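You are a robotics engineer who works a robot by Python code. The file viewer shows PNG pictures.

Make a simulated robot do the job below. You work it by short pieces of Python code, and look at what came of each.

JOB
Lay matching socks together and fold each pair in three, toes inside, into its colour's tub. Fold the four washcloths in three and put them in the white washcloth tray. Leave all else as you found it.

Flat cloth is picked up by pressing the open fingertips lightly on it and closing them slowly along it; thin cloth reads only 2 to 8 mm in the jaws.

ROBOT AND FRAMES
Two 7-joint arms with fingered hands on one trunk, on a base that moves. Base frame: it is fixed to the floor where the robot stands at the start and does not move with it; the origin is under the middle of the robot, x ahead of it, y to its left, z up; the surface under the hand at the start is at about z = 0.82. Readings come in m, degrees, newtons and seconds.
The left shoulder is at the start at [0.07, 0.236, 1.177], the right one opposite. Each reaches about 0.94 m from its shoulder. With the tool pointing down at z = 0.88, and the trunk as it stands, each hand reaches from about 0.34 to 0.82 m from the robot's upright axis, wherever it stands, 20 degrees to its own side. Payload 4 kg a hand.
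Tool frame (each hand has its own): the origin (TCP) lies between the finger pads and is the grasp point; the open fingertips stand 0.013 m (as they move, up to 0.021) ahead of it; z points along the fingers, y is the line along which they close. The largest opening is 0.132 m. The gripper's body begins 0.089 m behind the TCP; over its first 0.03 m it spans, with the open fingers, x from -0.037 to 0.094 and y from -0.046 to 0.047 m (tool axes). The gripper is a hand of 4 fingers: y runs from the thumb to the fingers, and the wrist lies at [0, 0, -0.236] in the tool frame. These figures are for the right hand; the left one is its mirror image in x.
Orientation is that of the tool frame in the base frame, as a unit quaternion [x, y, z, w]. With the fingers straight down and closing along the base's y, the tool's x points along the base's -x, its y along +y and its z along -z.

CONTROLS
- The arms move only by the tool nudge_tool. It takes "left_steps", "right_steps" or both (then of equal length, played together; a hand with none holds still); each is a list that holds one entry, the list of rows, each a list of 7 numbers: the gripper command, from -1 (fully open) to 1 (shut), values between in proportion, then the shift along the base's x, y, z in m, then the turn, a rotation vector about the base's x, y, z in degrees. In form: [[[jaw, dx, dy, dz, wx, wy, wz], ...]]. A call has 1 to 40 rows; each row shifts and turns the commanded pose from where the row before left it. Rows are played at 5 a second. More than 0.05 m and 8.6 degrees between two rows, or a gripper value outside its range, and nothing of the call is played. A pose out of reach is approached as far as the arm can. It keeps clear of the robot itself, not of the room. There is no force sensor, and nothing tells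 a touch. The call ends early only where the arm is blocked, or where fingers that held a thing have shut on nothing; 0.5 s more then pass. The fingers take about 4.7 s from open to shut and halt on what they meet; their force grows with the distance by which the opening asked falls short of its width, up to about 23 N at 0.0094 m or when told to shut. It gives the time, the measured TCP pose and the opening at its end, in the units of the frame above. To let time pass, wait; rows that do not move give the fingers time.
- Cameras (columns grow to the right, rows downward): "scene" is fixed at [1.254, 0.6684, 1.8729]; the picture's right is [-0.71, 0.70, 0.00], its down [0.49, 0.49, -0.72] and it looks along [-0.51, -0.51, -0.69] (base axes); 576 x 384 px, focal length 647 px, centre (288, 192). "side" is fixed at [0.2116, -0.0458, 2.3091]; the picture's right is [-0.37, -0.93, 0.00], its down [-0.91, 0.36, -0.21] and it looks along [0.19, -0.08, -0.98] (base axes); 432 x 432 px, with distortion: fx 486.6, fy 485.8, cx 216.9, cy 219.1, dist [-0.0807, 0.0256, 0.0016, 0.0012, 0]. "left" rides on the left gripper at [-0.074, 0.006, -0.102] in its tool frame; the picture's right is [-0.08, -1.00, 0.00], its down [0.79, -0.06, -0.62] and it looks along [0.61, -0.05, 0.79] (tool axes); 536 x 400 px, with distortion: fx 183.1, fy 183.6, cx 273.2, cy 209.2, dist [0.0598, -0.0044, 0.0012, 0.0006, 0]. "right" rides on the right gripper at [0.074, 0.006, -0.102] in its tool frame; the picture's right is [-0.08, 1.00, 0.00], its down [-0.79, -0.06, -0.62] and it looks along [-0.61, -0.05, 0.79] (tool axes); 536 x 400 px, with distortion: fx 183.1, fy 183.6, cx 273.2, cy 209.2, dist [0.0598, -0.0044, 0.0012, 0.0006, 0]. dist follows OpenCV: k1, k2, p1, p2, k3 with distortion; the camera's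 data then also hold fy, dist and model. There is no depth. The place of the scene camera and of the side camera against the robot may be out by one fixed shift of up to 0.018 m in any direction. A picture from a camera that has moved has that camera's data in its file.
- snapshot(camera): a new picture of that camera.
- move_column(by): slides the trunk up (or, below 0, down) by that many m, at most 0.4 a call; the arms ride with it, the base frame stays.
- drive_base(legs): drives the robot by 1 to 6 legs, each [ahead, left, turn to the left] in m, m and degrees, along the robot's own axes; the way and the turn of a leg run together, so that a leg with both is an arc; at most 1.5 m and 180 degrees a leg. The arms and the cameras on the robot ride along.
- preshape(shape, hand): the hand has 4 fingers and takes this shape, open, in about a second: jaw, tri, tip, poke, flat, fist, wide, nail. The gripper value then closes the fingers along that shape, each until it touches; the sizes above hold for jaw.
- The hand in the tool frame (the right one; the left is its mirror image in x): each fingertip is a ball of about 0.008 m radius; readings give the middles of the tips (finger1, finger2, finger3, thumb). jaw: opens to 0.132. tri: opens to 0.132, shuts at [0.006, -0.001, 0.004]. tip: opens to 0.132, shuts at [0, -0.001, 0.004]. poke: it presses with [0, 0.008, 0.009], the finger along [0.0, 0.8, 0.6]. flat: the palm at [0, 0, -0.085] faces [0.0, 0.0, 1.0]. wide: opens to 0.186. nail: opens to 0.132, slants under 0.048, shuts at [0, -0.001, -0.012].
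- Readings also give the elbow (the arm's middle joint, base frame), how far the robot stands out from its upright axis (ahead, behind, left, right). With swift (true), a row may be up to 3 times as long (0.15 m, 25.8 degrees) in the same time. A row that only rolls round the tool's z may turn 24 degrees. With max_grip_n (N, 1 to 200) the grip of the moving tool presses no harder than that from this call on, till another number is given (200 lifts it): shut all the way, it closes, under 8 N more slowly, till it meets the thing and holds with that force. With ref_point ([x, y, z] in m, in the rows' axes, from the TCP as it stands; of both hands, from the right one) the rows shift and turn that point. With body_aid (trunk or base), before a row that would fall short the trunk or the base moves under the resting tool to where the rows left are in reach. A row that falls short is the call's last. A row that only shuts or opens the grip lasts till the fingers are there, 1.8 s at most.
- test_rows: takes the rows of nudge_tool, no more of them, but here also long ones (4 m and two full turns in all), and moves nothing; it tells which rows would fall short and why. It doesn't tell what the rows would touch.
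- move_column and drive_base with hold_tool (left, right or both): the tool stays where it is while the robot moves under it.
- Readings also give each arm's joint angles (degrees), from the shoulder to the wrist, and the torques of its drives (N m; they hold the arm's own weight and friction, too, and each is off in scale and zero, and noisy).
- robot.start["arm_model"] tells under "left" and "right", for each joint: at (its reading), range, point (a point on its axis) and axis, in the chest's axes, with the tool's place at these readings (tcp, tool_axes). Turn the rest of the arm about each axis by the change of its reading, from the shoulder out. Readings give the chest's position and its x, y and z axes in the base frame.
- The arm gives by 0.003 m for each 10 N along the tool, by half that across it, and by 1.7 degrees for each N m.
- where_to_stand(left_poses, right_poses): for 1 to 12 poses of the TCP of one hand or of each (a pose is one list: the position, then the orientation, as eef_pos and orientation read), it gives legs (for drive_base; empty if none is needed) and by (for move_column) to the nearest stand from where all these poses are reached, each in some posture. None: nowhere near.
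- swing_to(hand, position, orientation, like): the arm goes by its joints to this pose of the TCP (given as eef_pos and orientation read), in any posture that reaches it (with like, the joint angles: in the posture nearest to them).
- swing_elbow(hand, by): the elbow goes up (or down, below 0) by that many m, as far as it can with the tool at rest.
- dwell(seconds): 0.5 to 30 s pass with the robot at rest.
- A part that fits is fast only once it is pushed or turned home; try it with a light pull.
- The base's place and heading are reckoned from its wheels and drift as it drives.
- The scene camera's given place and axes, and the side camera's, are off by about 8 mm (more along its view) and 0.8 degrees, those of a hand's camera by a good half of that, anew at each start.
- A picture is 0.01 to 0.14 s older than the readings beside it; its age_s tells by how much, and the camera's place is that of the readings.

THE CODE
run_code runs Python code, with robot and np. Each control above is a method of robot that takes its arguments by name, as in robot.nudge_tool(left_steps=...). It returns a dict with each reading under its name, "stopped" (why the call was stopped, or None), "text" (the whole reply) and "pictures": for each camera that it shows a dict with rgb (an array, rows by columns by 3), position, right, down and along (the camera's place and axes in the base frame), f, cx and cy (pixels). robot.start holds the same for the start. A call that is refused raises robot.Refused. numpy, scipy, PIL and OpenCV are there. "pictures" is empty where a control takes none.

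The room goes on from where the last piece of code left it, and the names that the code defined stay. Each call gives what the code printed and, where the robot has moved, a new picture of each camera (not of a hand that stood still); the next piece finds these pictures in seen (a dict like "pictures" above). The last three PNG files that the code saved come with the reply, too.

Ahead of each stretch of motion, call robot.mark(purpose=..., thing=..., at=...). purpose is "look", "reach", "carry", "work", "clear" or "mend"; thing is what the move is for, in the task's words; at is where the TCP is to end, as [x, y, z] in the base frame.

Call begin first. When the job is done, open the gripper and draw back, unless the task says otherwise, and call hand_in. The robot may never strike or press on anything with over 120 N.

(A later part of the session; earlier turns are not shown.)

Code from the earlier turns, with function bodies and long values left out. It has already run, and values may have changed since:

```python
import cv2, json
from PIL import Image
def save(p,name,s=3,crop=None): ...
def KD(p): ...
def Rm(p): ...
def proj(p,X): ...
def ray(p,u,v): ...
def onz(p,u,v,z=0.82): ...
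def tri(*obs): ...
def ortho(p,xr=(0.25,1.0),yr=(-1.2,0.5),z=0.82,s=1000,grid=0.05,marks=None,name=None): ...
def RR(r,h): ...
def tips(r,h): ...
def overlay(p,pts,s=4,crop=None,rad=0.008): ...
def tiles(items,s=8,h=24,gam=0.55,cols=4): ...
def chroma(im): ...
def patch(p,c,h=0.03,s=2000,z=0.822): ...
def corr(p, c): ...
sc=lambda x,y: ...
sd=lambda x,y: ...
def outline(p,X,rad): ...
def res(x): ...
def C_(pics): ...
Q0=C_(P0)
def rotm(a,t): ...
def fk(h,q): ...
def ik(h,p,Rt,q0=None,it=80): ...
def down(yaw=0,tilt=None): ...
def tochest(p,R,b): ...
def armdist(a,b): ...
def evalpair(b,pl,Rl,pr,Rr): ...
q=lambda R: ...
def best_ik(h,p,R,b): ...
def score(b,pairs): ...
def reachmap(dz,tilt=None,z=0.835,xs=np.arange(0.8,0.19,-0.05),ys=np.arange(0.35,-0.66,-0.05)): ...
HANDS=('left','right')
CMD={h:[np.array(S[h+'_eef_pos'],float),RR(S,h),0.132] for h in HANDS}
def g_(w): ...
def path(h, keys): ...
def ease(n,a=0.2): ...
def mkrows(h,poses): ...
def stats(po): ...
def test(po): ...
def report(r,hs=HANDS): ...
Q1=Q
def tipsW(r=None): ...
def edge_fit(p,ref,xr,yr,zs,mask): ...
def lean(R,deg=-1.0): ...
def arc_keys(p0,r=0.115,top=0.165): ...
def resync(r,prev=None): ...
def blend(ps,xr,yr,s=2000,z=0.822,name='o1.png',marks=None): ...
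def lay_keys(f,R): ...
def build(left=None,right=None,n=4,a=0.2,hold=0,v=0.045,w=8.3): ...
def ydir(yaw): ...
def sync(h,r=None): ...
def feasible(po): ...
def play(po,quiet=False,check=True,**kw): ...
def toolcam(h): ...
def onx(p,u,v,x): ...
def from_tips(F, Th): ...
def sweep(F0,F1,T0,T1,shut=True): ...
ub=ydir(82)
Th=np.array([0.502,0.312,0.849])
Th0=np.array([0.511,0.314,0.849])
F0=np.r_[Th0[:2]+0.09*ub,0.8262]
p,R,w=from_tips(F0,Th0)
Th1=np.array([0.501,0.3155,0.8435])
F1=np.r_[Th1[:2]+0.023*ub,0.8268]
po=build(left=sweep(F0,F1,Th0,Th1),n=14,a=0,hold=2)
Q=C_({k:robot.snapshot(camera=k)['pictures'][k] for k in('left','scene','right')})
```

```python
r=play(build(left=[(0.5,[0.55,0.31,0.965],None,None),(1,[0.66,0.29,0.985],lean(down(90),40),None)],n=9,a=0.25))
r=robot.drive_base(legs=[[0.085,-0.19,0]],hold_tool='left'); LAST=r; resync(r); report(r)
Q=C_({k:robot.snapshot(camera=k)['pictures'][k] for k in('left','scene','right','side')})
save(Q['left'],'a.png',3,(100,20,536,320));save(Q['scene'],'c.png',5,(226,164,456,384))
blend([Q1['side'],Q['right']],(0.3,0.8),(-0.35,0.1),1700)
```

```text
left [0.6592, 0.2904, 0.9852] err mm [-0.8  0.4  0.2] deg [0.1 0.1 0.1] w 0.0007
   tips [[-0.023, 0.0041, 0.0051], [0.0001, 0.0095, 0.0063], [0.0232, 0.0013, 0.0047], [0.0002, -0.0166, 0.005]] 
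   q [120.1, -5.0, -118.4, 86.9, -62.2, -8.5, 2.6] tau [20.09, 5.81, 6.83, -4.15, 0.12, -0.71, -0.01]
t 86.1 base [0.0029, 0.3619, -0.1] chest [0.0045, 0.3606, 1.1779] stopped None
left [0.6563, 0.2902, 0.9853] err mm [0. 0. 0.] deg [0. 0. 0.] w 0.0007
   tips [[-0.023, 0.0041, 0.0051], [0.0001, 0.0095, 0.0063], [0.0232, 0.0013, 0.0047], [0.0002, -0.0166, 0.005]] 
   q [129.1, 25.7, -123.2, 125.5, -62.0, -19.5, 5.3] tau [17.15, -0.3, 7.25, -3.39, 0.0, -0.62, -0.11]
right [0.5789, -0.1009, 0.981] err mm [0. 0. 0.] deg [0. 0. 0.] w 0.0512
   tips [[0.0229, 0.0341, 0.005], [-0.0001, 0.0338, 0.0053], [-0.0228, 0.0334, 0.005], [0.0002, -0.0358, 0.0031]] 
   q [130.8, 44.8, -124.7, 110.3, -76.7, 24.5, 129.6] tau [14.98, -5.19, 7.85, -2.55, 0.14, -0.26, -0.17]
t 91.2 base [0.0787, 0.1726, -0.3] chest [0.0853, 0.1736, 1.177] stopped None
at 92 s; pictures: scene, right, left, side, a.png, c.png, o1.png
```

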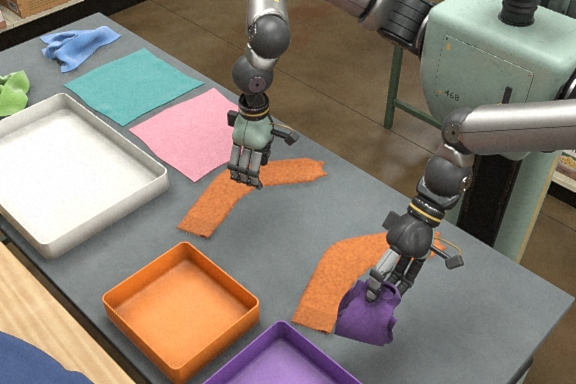

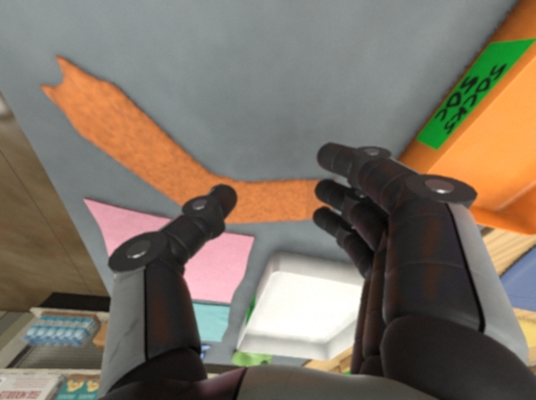

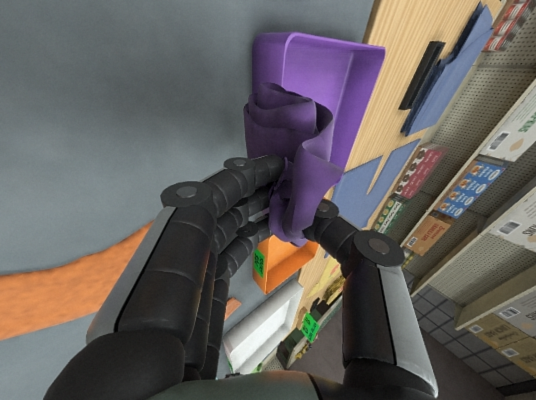

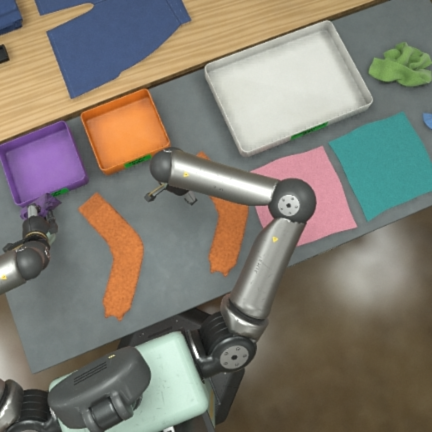

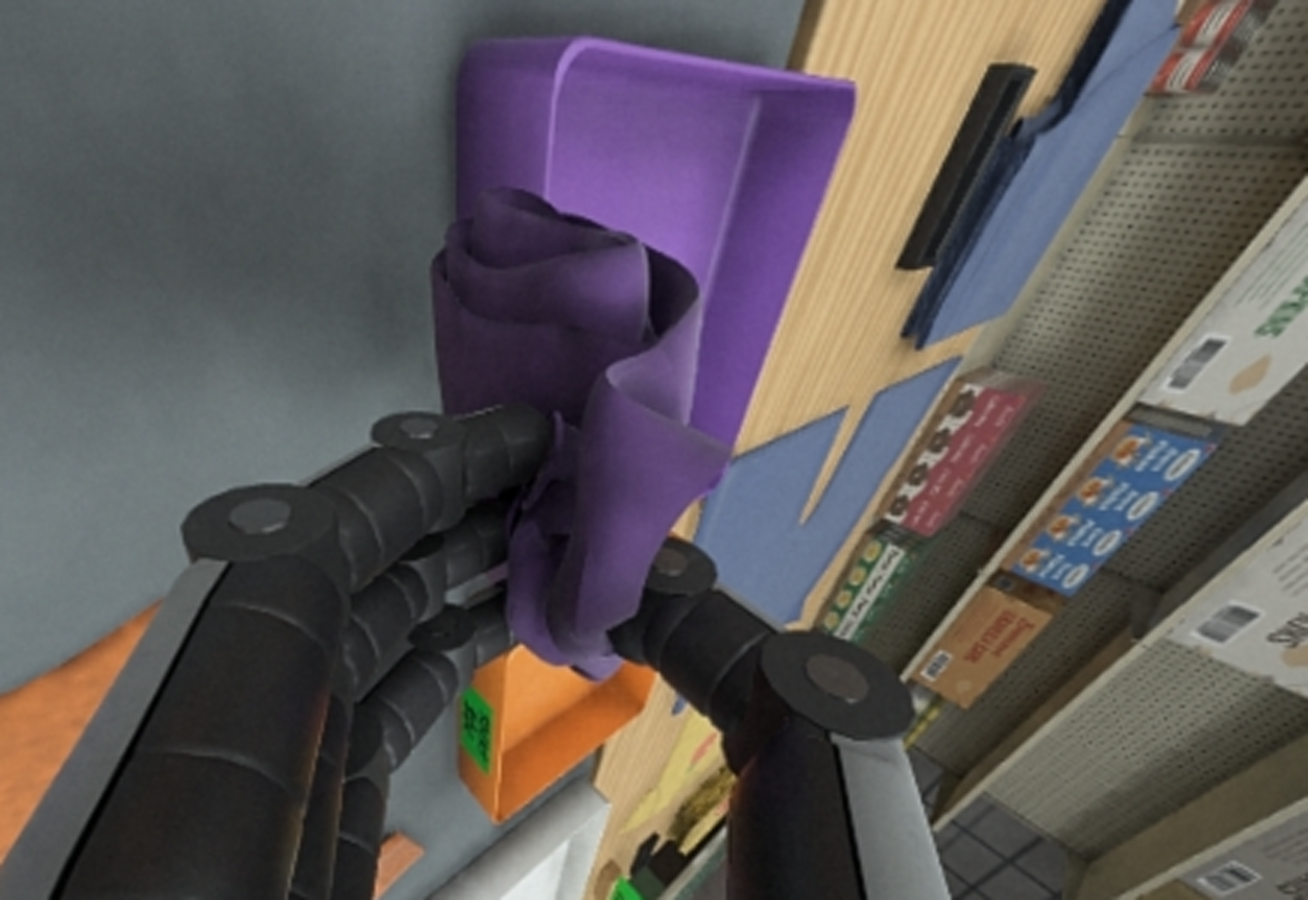

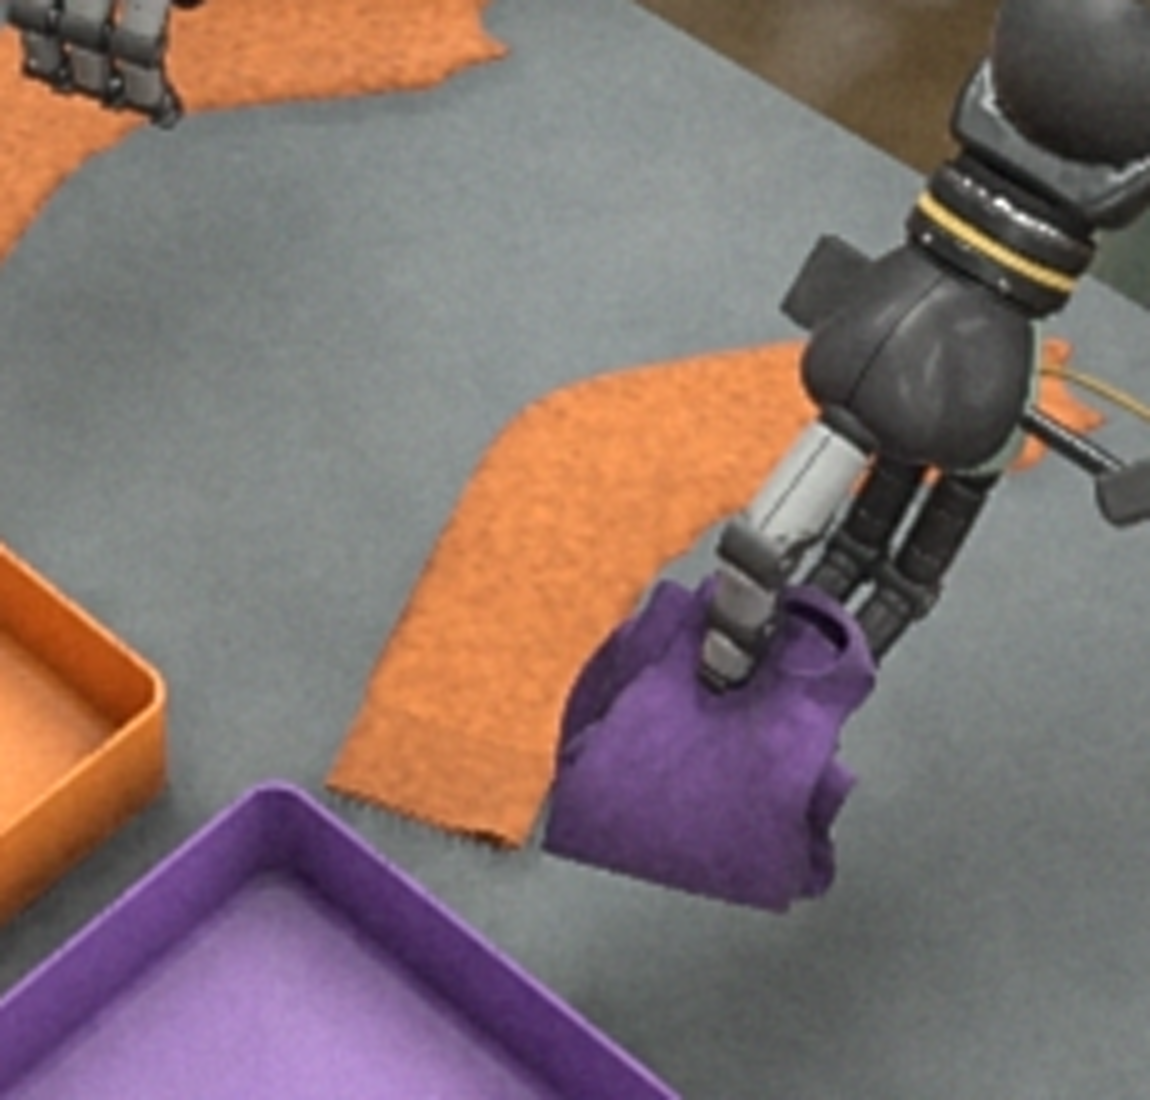

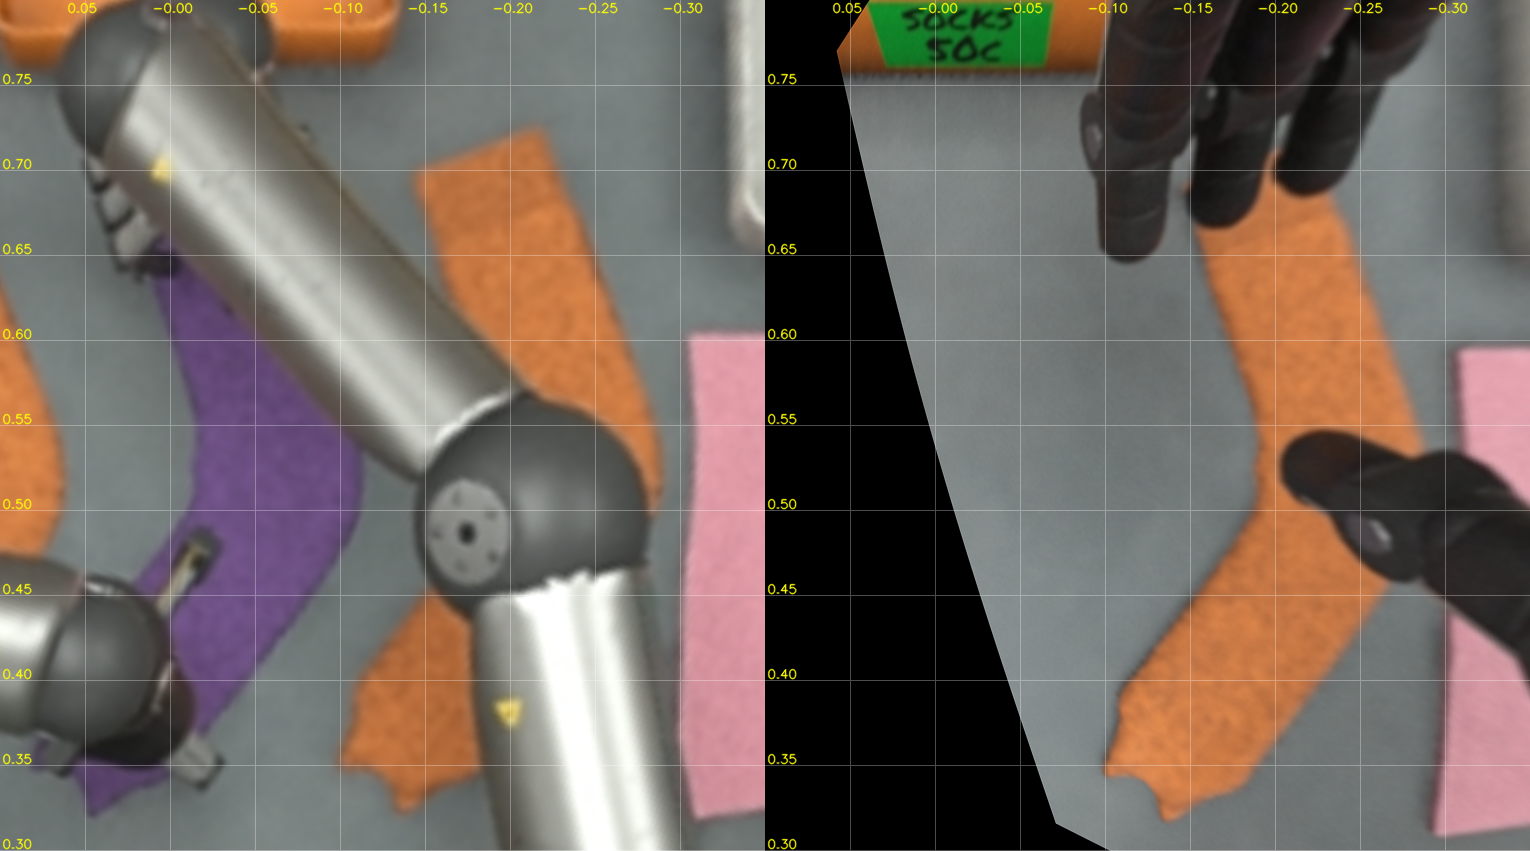

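```python
po=build(left=[(0.4,[0.83,0.272,0.975],lean(down(90),42),None),(0.65,[0.888,0.268,0.925],lean(down(90),42),None),(0.85,[0.862,0.268,0.88],lean(down(90),36),None),(1,[0.84,0.268,0.856],lean(down(90),30),None)],n=20,a=0.15)
stats(po)
r=play(po)
Q=C_({k:robot.snapshot(camera=k)['pictures'][k] for k in('left',)})
save(Q['left'],'a.png',3,(60,20,536,340))
```

```text
left 20 rows, max step 0.029 m 2.4 deg
left [0.84, 0.2678, 0.8559] err mm [ 0.  -0.2 -0.1] deg [ 0.1  0.3 -0.1] w 0.0007
   tips [[-0.023, 0.0041, 0.0051], [0.0001, 0.0095, 0.0063], [0.0232, 0.0013, 0.0047], [0.0002, -0.0174, 0.0046]] 
   q [101.4, 12.6, -121.2, 70.0, -51.2, -6.0, -29.4] tau [24.2, 1.16, 7.54, -2.39, 0.72, -0.47, -0.17]
t 96.4 base [0.0786, 0.1726, -0.3] chest [0.0862, 0.1735, 1.1773] stopped None
at 96 s; pictures: scene, left, side, a.png
```

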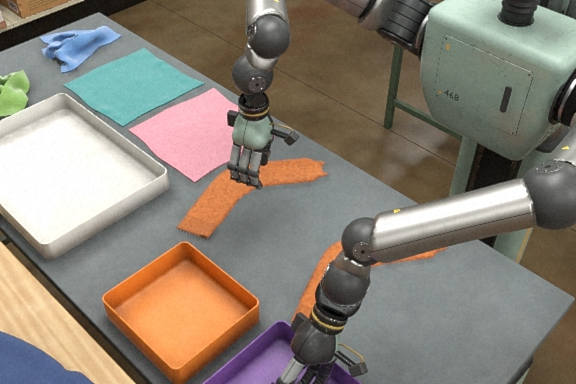

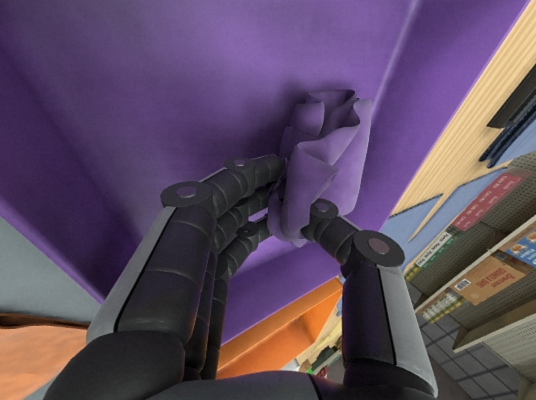

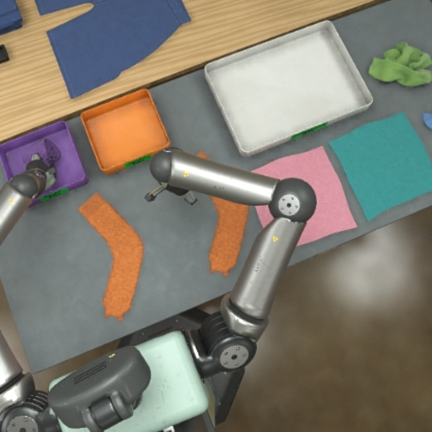

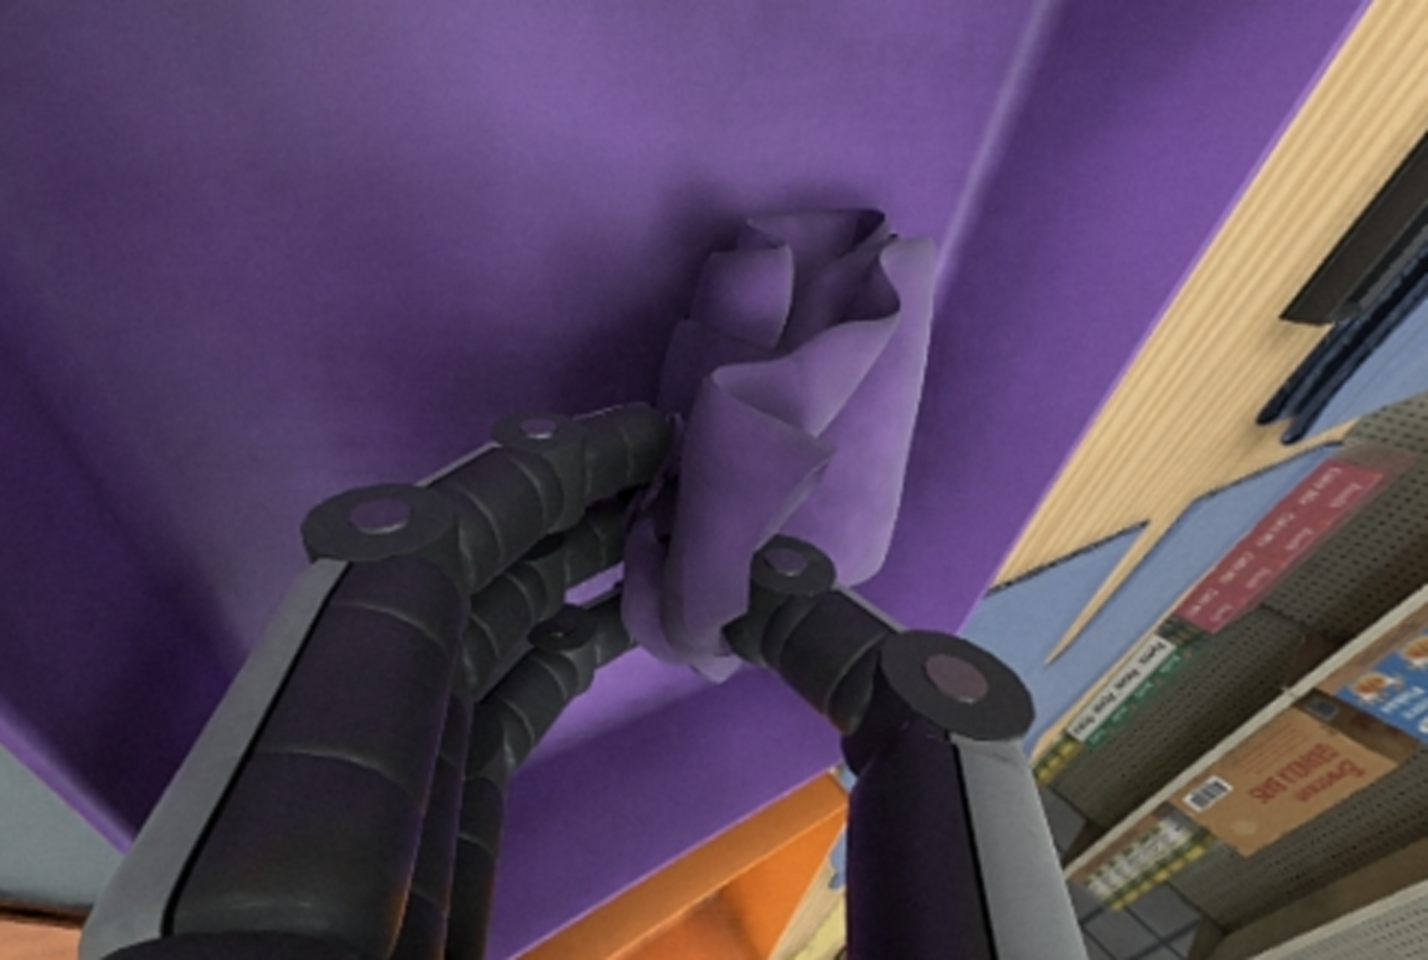

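```python
robot.mark(purpose='clear',thing='folded purple pair',at=[0.80,0.268,0.95])
po=build(left=[(0.45,[0.834,0.268,0.861],lean(down(90),23),0.04),(0.75,[0.826,0.268,0.895],lean(down(90),22),0.048),(1,[0.80,0.268,0.94],lean(down(88),20),0.05)],n=15,a=0.12)
r=play(po)
Q=C_({k:robot.snapshot(camera=k)['pictures'][k] for k in('left','side')})
save(Q['left'],'a.png',3,(60,20,536,340));save(Q['side'],'c.png',8,(0,110,110,220))
```

```text
left [0.8007, 0.2675, 0.9398] err mm [ 0.7 -0.5 -0.2] deg [-0.1 -0.3 -0.1] w 0.0494
   tips [[-0.0228, 0.0332, 0.005], [-0.0002, 0.033, 0.0053], [0.0224, 0.0334, 0.005], [0.0004, -0.034, 0.0041]] 
   q [110.0, 13.9, -116.3, 71.7, -64.0, 7.9, -31.8] tau [22.97, 1.82, 7.64, -3.16, 0.37, -0.26, -0.06]
t 99.8 base [0.0786, 0.1726, -0.3] chest [0.0861, 0.1735, 1.1773] stopped None
at 100 s; pictures: scene, left, side, a.png, c.png
```

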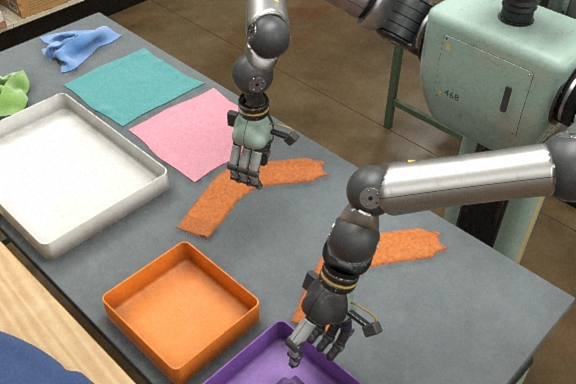

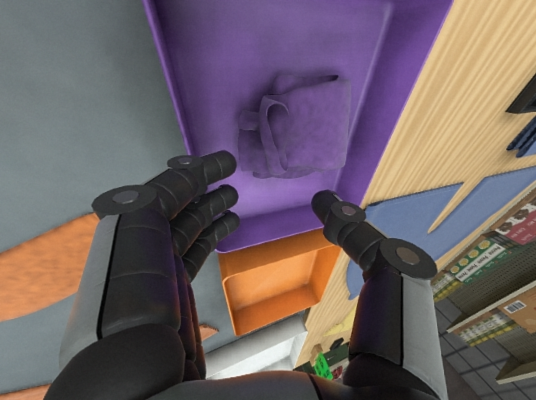

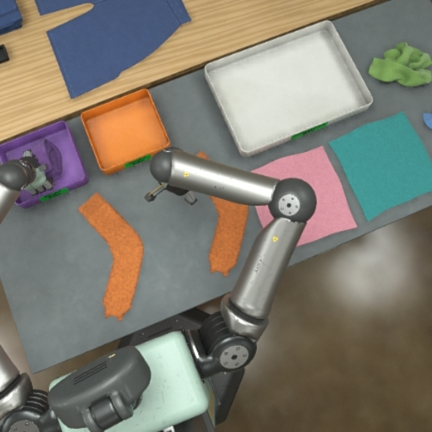

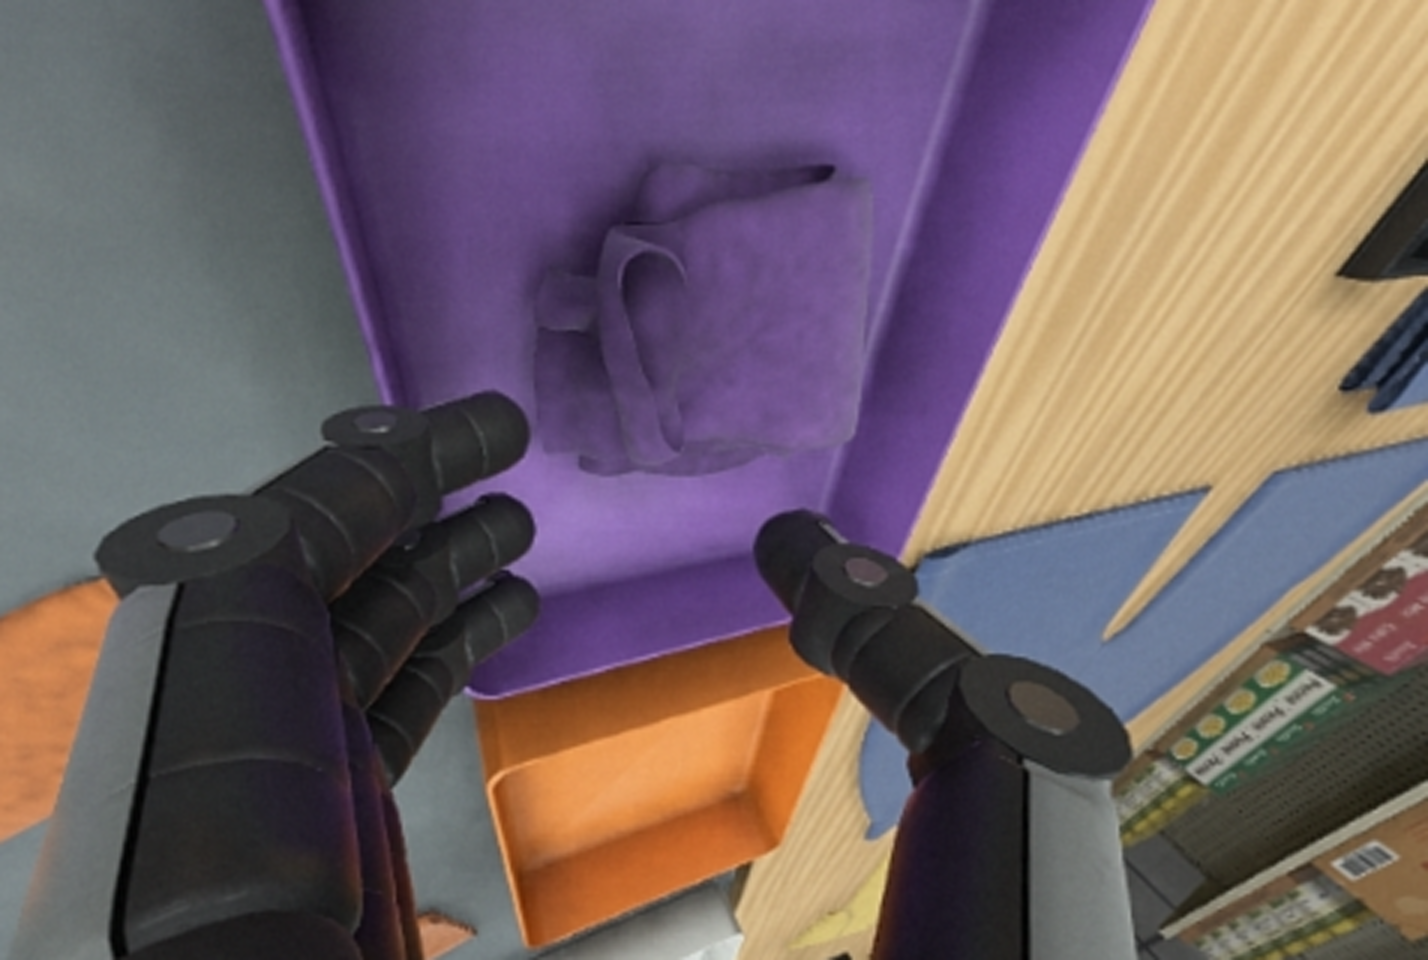

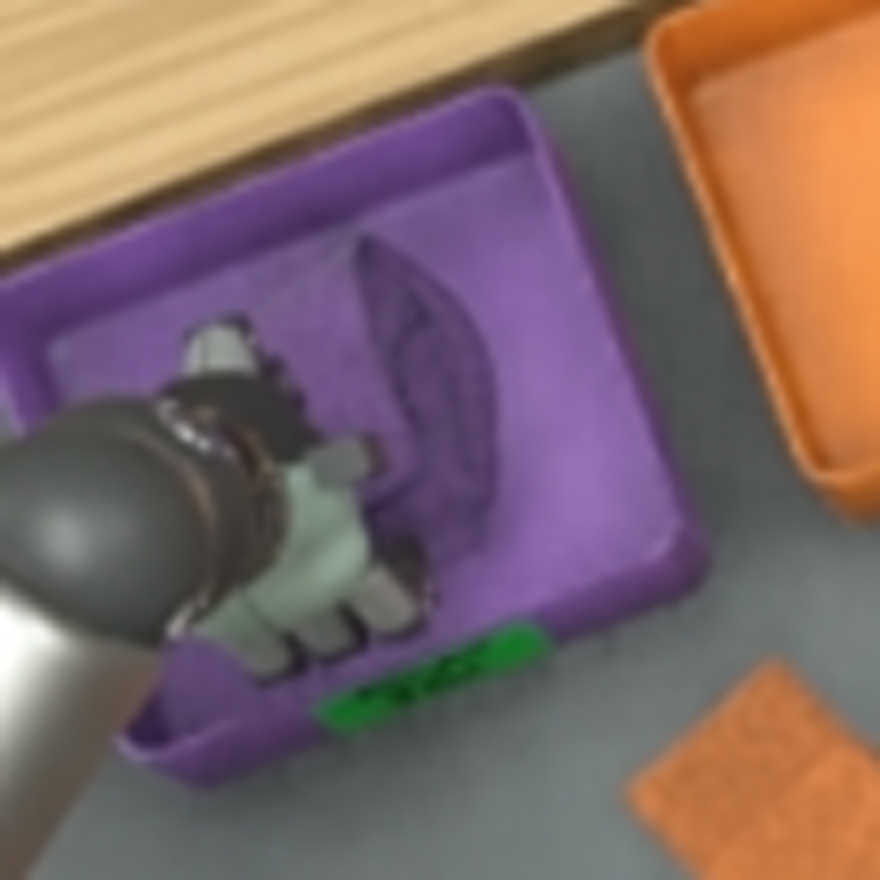

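```python
uT=ydir(55); uC=ydir(-69)
eT=np.array([0.3245,0.230]); eC=np.array([0.700,0.174])
robot.mark(purpose='reach',thing='orange sock (toe and cuff)',at=[*(eT-0.023*uT),0.832])
r=robot.move_column(by=0.15,hold_tool='both'); LAST=r; resync(r); report(r)
cT=eT-0.023*uT; cC=eC-0.020*uC
po=build(left=[(0.45,[0.53,0.30,0.95],lean(down(70),8),None),(0.85,[cT[0]+0.015,cT[1]+0.01,0.885],lean(down(56),2),0.047),(1,[*cT,0.855],lean(down(55),1.5),0.047)],
         right=[(0.35,[0.59,-0.06,0.97],None,None),(0.85,[cC[0]-0.008,cC[1]-0.02,0.89],lean(down(-69),1.5),0.041),(1,[*cC,0.858],None,None)],n=16,a=0.18)
stats(po)
r=play(po)
Q=C_({k:robot.snapshot(camera=k)['pictures'][k] for k in('left','right')})
a=ortho(Q['left'],(0.27,0.47),(0.1,0.32),0.822,3600,marks=tipsW());b=ortho(Q['right'],(0.6,0.8),(0.06,0.28),0.824,3600,marks=tipsW())
Image.fromarray(np.hstack([a[:720],b[:720]])).save('o1.png')
```

```text
left [0.8002, 0.2681, 0.9387] err mm [0. 0. 0.] deg [0. 0. 0.] w 0.0495
   tips [[-0.0228, 0.0332, 0.005], [-0.0002, 0.033, 0.0053], [0.0224, 0.0334, 0.005], [0.0004, -0.0352, 0.0031]] 
   q [96.3, 11.6, -122.2, 67.4, -52.2, -0.1, -31.9] tau [24.54, 1.34, 7.45, -2.13, 0.38, -0.16, -0.05]
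right [0.5794, -0.1012, 0.9806] err mm [0. 0. 0.] deg [0. 0. 0.] w 0.0512
   tips [[0.0227, 0.0321, 0.0053], [-0.0001, 0.0338, 0.0053], [-0.0228, 0.0334, 0.005], [0.0002, -0.0358, 0.0031]] 
   q [114.0, 44.2, -129.8, 109.6, -63.6, 8.4, 131.2] tau [16.53, -3.3, 8.3, -0.6, 0.02, -0.17, -0.14]
t 102.7 base [0.0786, 0.1726, -0.3] chest [0.0871, 0.1734, 1.3265] stopped None
left 18 rows, max step 0.044 m 3.2 deg
right 18 rows, max step 0.041 m 0.2 deg
left [0.3436, 0.2169, 0.8559] err mm [0.3 0.1 0.9] deg [0.2 0.2 0. ] w 0.0474
   tips [[-0.0228, 0.0312, 0.0053], [-0.0006, 0.0321, 0.005], [0.0226, 0.0317, 0.0047], [-0.0001, -0.0332, 0.0046]] 
   q [88.6, 4.6, -125.3, 128.7, -61.8, -23.9, -5.7] tau [14.67, -0.04, 6.16, 2.82, 0.18, 0.08, -0.13]
right [0.681, 0.1666, 0.8585] err mm [-0.3 -0.2  0.5] deg [ 0.1 -0.2 -0.1] w 0.0414
   tips [[0.0236, 0.0297, 0.0049], [-0.0002, 0.029, 0.005], [-0.0223, 0.0291, 0.0061], [-0.0001, -0.0302, 0.0039]] 
   q [88.4, -4.8, -125.2, 55.5, -59.9, 18.4, 134.2] tau [21.28, -0.65, 6.12, -1.91, 0.15, -0.22, -0.17]
t 107.4 base [0.0786, 0.1726, -0.3] chest [0.0865, 0.1746, 1.3269] stopped None
at 107 s; pictures: scene, right, left, side, o1.png
```

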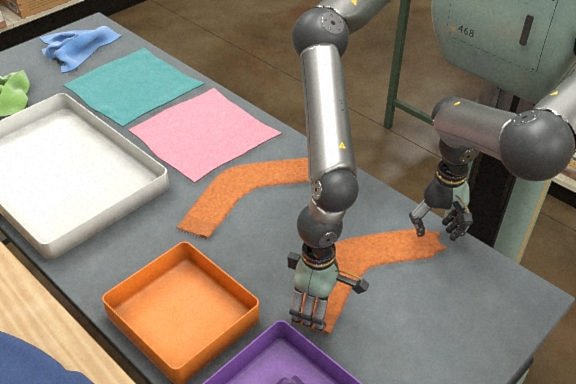

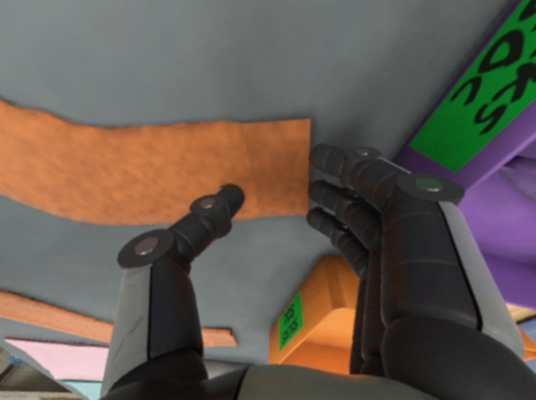

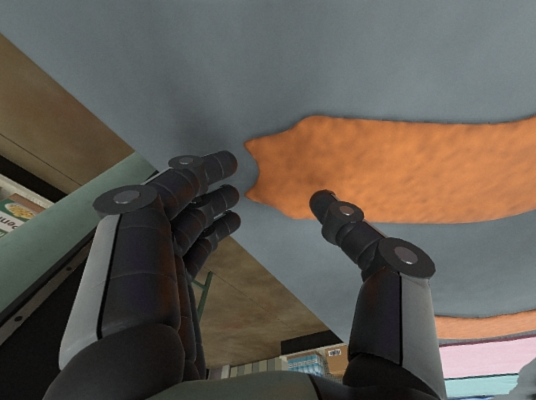

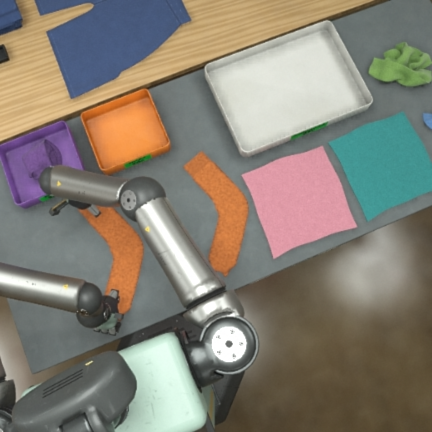

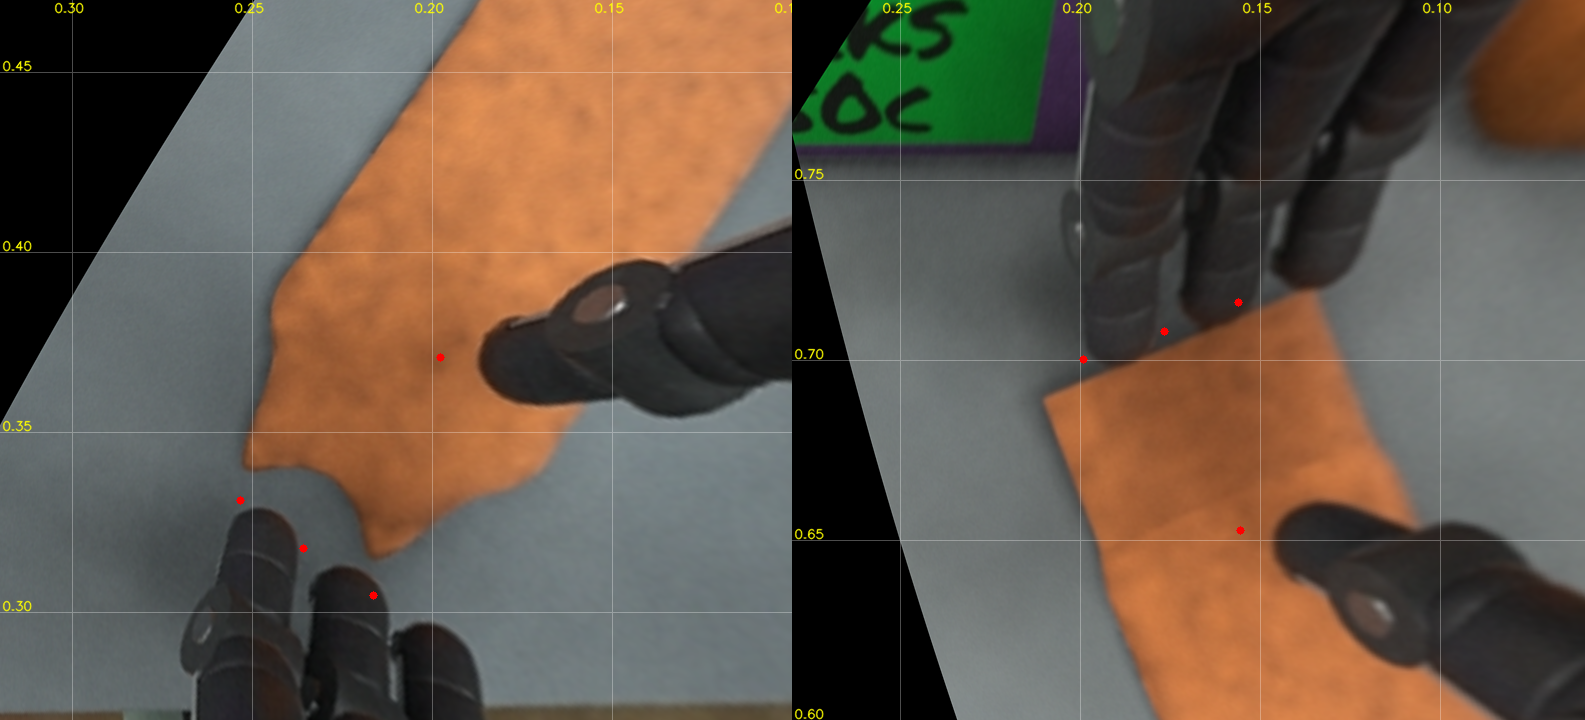

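```python
def zerr(h,r=None):
    r=r or LAST; return r[h+'_eef_pos'][2]-CMD[h][0][2]
def touch(tg,n=5,base=0.0004):
    # tg: hand -> (xy, z guess, R, w); goes down till each hand lags its aim
    play(build(n=n,a=0.3,**{h:[(1,[*t[0],t[1]],t[2],t[3])] for h,t in tg.items()}),quiet=True)
    for k in range(3):
        print('touch',{h:(round(CMD[h][0][2],4),round(1000*zerr(h),1),LAST[h+'_joint torques'][0]) for h in tg})
        low=[h for h in tg if zerr(h)-base<0.0008]
        if not low: break
        play(build(n=1,a=0,**{h:[(1,CMD[h][0]-[0,0,0.0022],None,None)] for h in low}),quiet=True)
    return {h:LAST[h+'_eef_pos'][2]-0.002 for h in tg}
def pinch(hs,zs,frac=0.4,drop=0.002,ln=None,**kw):
    ks={};n=0
    for h in hs:
        p,R,w=CMD[h]; y=R.apply([0,1,0]); y[2]=0; y/=np.linalg.norm(y)
        p1=p-y*w*(frac[h] if isinstance(frac,dict) else frac); p1[2]=zs[h]-drop
        ks[h]=[(0.1,[p[0],p[1],zs[h]],None,w),(1,p1,None,0.0)]; n=max(n,int(w/0.005)+2)
    return play(build(n=n,a=0,hold=2,**ks),**kw)
def snaps(*cs): return C_({k:robot.snapshot(camera=k)['pictures'][k] for k in cs})
def handpics(Q,name='a.png',crop=(110,70,450,300),s=2.5):
    Image.fromarray(np.hstack([cv2.resize(np.ascontiguousarray(Q[h]['rgb'][crop[1]:crop[3],crop[0]:crop[2]]),None,fx=s,fy=s,interpolation=cv2.INTER_CUBIC) for h in HANDS if h in Q])).save(name)
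cC=cC+0.005*uC+0.003*np.array([0.36,-0.93])
zs=touch({'left':(cT,0.8315,None,None),'right':(cC,0.8345,None,None)})
r=pinch(HANDS,zs)
handpics(snaps('left','right'))
```

```text
touch {'left': (np.float64(0.8315), np.float64(2.3), 14.41), 'right': (np.float64(0.8345), np.float64(2.0), 19.37)}
left [0.358, 0.2055, 0.8325] err mm [-0.7 -0.5  2.7] deg [0.3 0.1 0. ] w 0.0058
   tips [[-0.0229, 0.0057, 0.0032], [-0.0006, 0.0123, 0.0049], [0.023, 0.0067, 0.0025], [-0.0003, -0.0053, -0.0003]] 
   q [85.8, 4.1, -126.4, 122.5, -59.8, -23.7, -11.0] tau [15.14, 0.45, 6.42, 2.51, 0.37, -0.13, -0.11]
right [0.6725, 0.1595, 0.8354] err mm [ 0.7 -0.5  2.9] deg [ 0.1 -0.4 -0.1] w 0.0025
   tips [[0.0232, -0.0018, 0.0011], [-0.0001, 0.0135, 0.0064], [-0.0232, -0.0013, 0.0009], [0.0, -0.002, -0.0009]] 
   q [84.7, -3.1, -122.3, 55.2, -60.8, 13.6, 131.9] tau [18.21, -0.59, 5.23, -0.41, 0.08, -0.09, -0.16]
t 112.1 base [0.0786, 0.1726, -0.3] chest [0.0854, 0.1749, 1.3277] stopped None
at 112 s; pictures: scene, right, left, side, a.png
```

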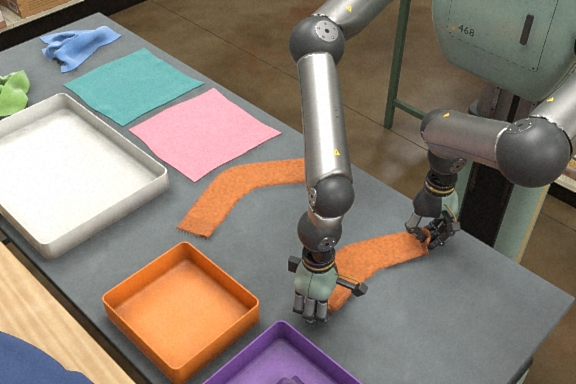

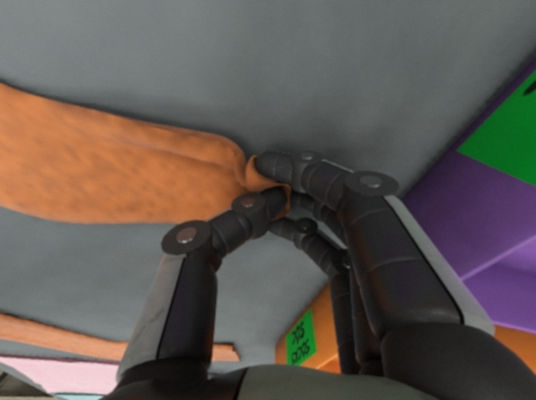

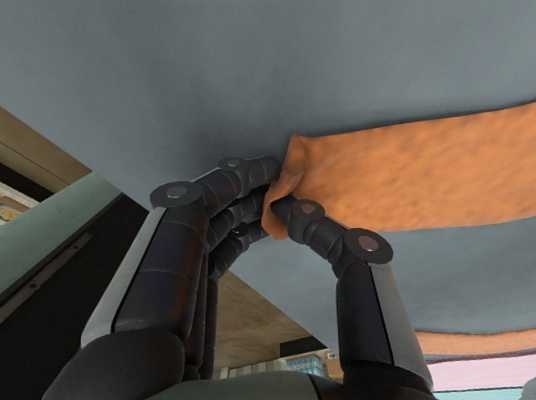

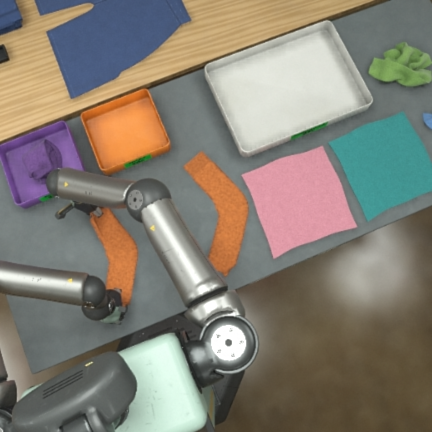

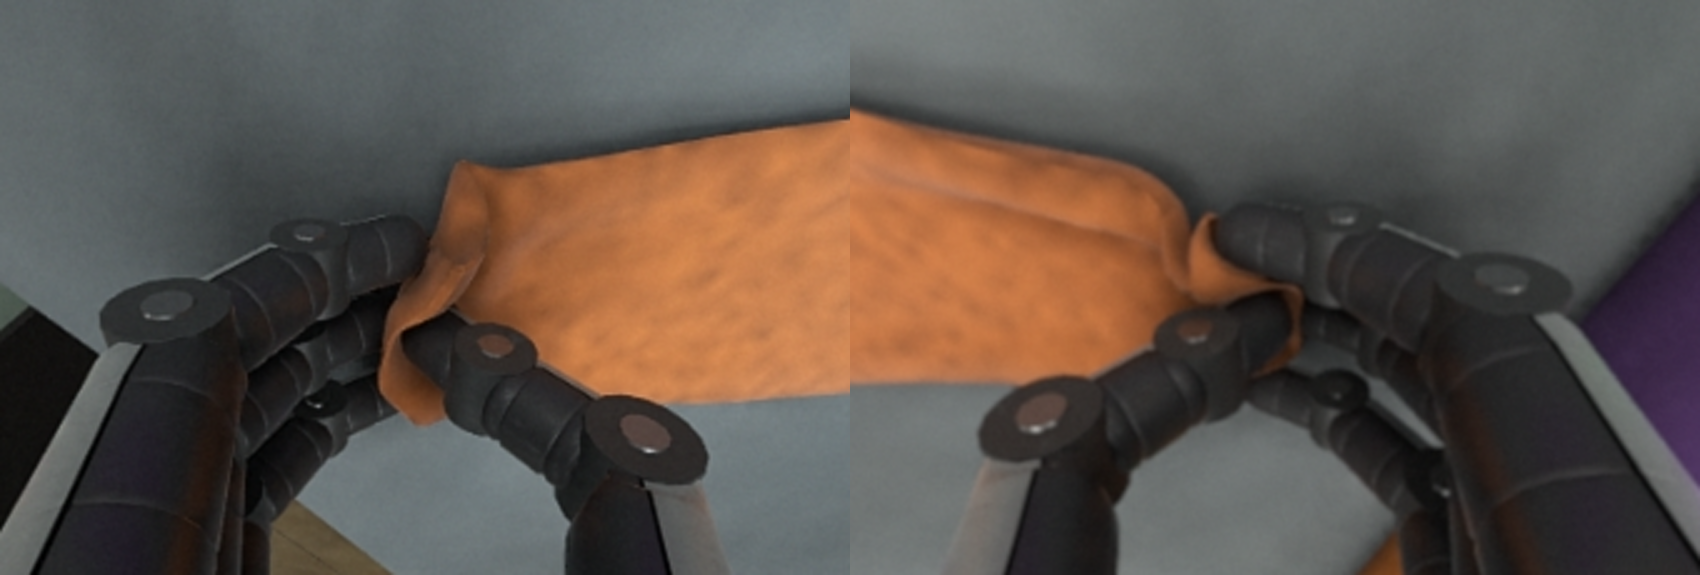

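```python
pT=CMD['left'][0]-np.r_[0.009*uT,0]; pC=CMD['right'][0]-np.r_[0.011*uC,0]
robot.mark(purpose='carry',thing='orange sock onto its match',at=[pT[0]+0.0075,pT[1]-0.3445,0.842])
def up_keys(p0): return [(0.3,p0+[0,-0.015,0.05],None,None),(0.65,p0+[0,-0.055,0.105],None,None),(1,p0+[0,-0.085,0.15],None,None)]
r=play(build(left=up_keys(pT),right=up_keys(pC),n=10,a=0.3))
Qa=snaps('scene','side'); save(Qa['scene'],'a.png',5,(250,130,480,300))
```

```text
left [0.3655, 0.1151, 0.9814] err mm [-0.6 -0.8  1.6] deg [0.2 0.1 0.3] w 0.0039
   tips [[-0.0231, 0.0044, 0.0023], [-0.0006, 0.0123, 0.0049], [0.023, 0.0048, 0.0023], [0.0001, -0.0046, 0.0011]] 
   q [101.6, -4.6, -104.4, 124.1, -71.2, -0.3, 3.0] tau [15.46, 2.72, 7.84, -0.19, 0.1, 0.05, -0.11]
right [0.6612, 0.0706, 0.9833] err mm [-0.3 -0.4  0.8] deg [ 0.3  0.  -0.2] w 0.0
   tips [[0.0236, -0.0047, -0.0005], [-0.0005, 0.0145, 0.0068], [-0.0232, -0.0048, 0.0004], [-0.0003, 0.0008, -0.0003]] 
   q [101.8, 16.5, -115.2, 82.1, -70.7, 15.1, 134.3] tau [19.98, -0.59, 8.26, -1.78, 0.08, -0.24, -0.1]
t 115.3 base [0.0786, 0.1726, -0.3] chest [0.0865, 0.1733, 1.3268] stopped None
at 116 s; pictures: scene, right, left, side, a.png
```

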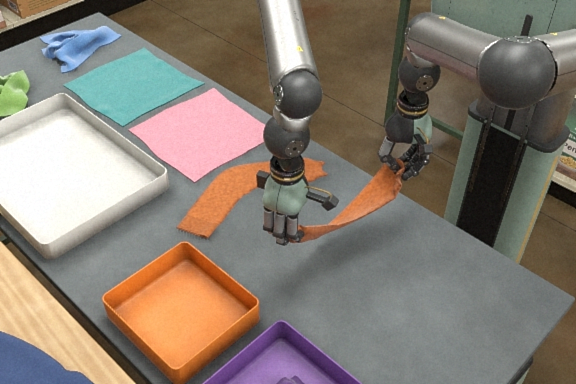

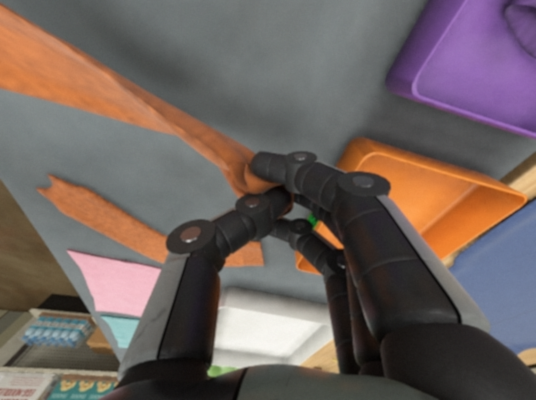

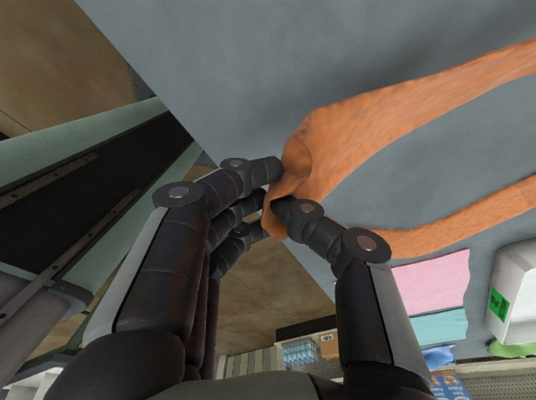

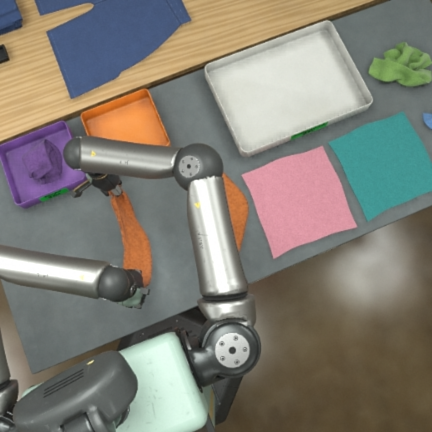

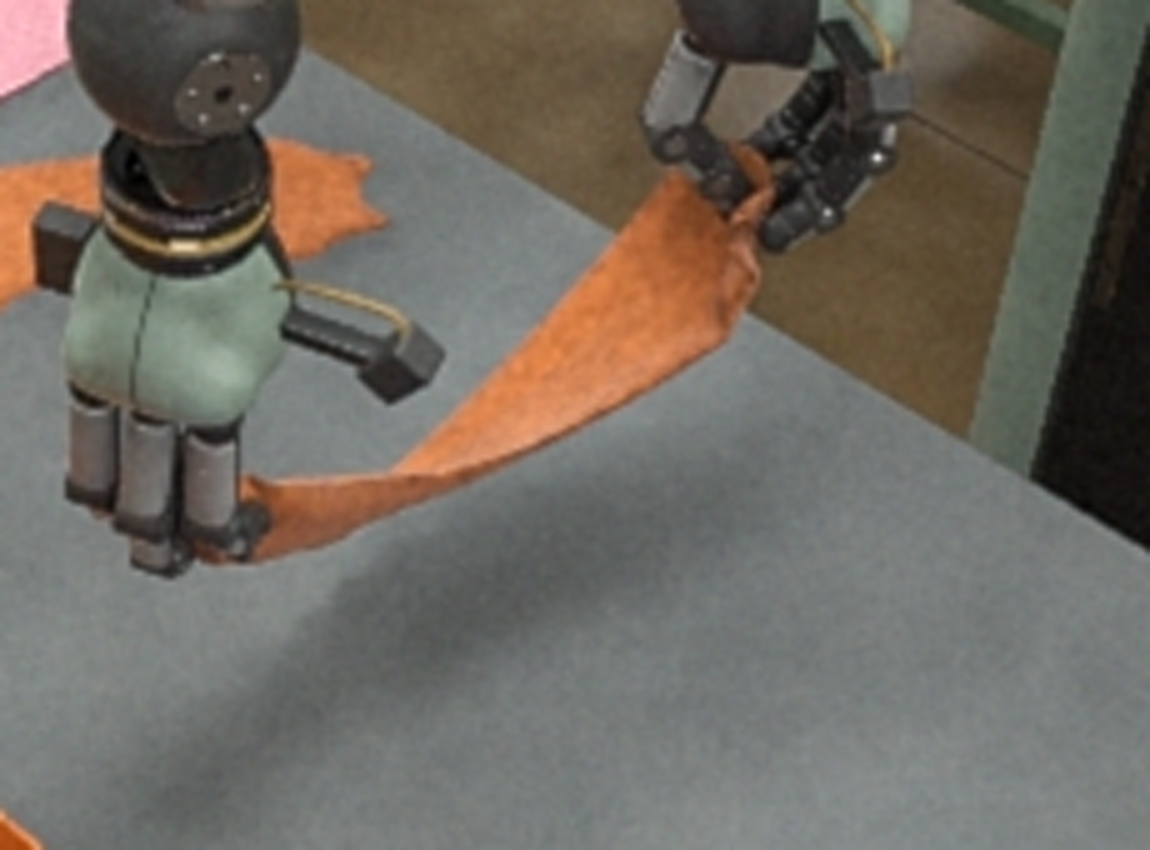

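```python
print('heel',tri((Qa['scene'],329,224),(Qa['side'],150.5,249)))
r=robot.drive_base(legs=[[0,-0.365,0]]); LAST=r; resync(r); report(r)
Q=snaps('left','right')
blend([Q0['side'],Q['left'],Q['right']],(0.28,0.78),(-0.4,-0.05),1600)
```

```text
heel (array([0.48525573, 0.03773614, 0.84521909]), [0.007805791361206547, 0.007805791361206632])
left [0.3624, -0.2461, 0.9808] err mm [0. 0. 0.] deg [0. 0. 0.] w 0.0039
   tips [[-0.0231, 0.0044, 0.0023], [-0.0006, 0.0123, 0.0049], [0.023, 0.0048, 0.0023], [0.0001, -0.0046, 0.0011]] 
   q [101.5, -4.6, -104.4, 124.0, -71.2, -0.4, 3.0] tau [14.91, 2.1, 8.12, 0.03, 0.08, 0.08, -0.08]
right [0.658, -0.2915, 0.983] err mm [0. 0. 0.] deg [0. 0. 0.] w 0.0
   tips [[0.0236, -0.0047, -0.0005], [-0.0005, 0.0145, 0.0068], [-0.0232, -0.0048, 0.0004], [-0.0003, 0.0008, -0.0003]] 
   q [101.8, 16.5, -115.1, 82.1, -70.7, 15.1, 134.3] tau [20.53, -0.48, 7.94, -1.43, 0.2, -0.16, -0.13]
t 118.4 base [0.0795, -0.1838, -0.4] chest [0.0833, -0.1874, 1.3266] stopped None
at 119 s; pictures: scene, right, left, side, o1.png
```

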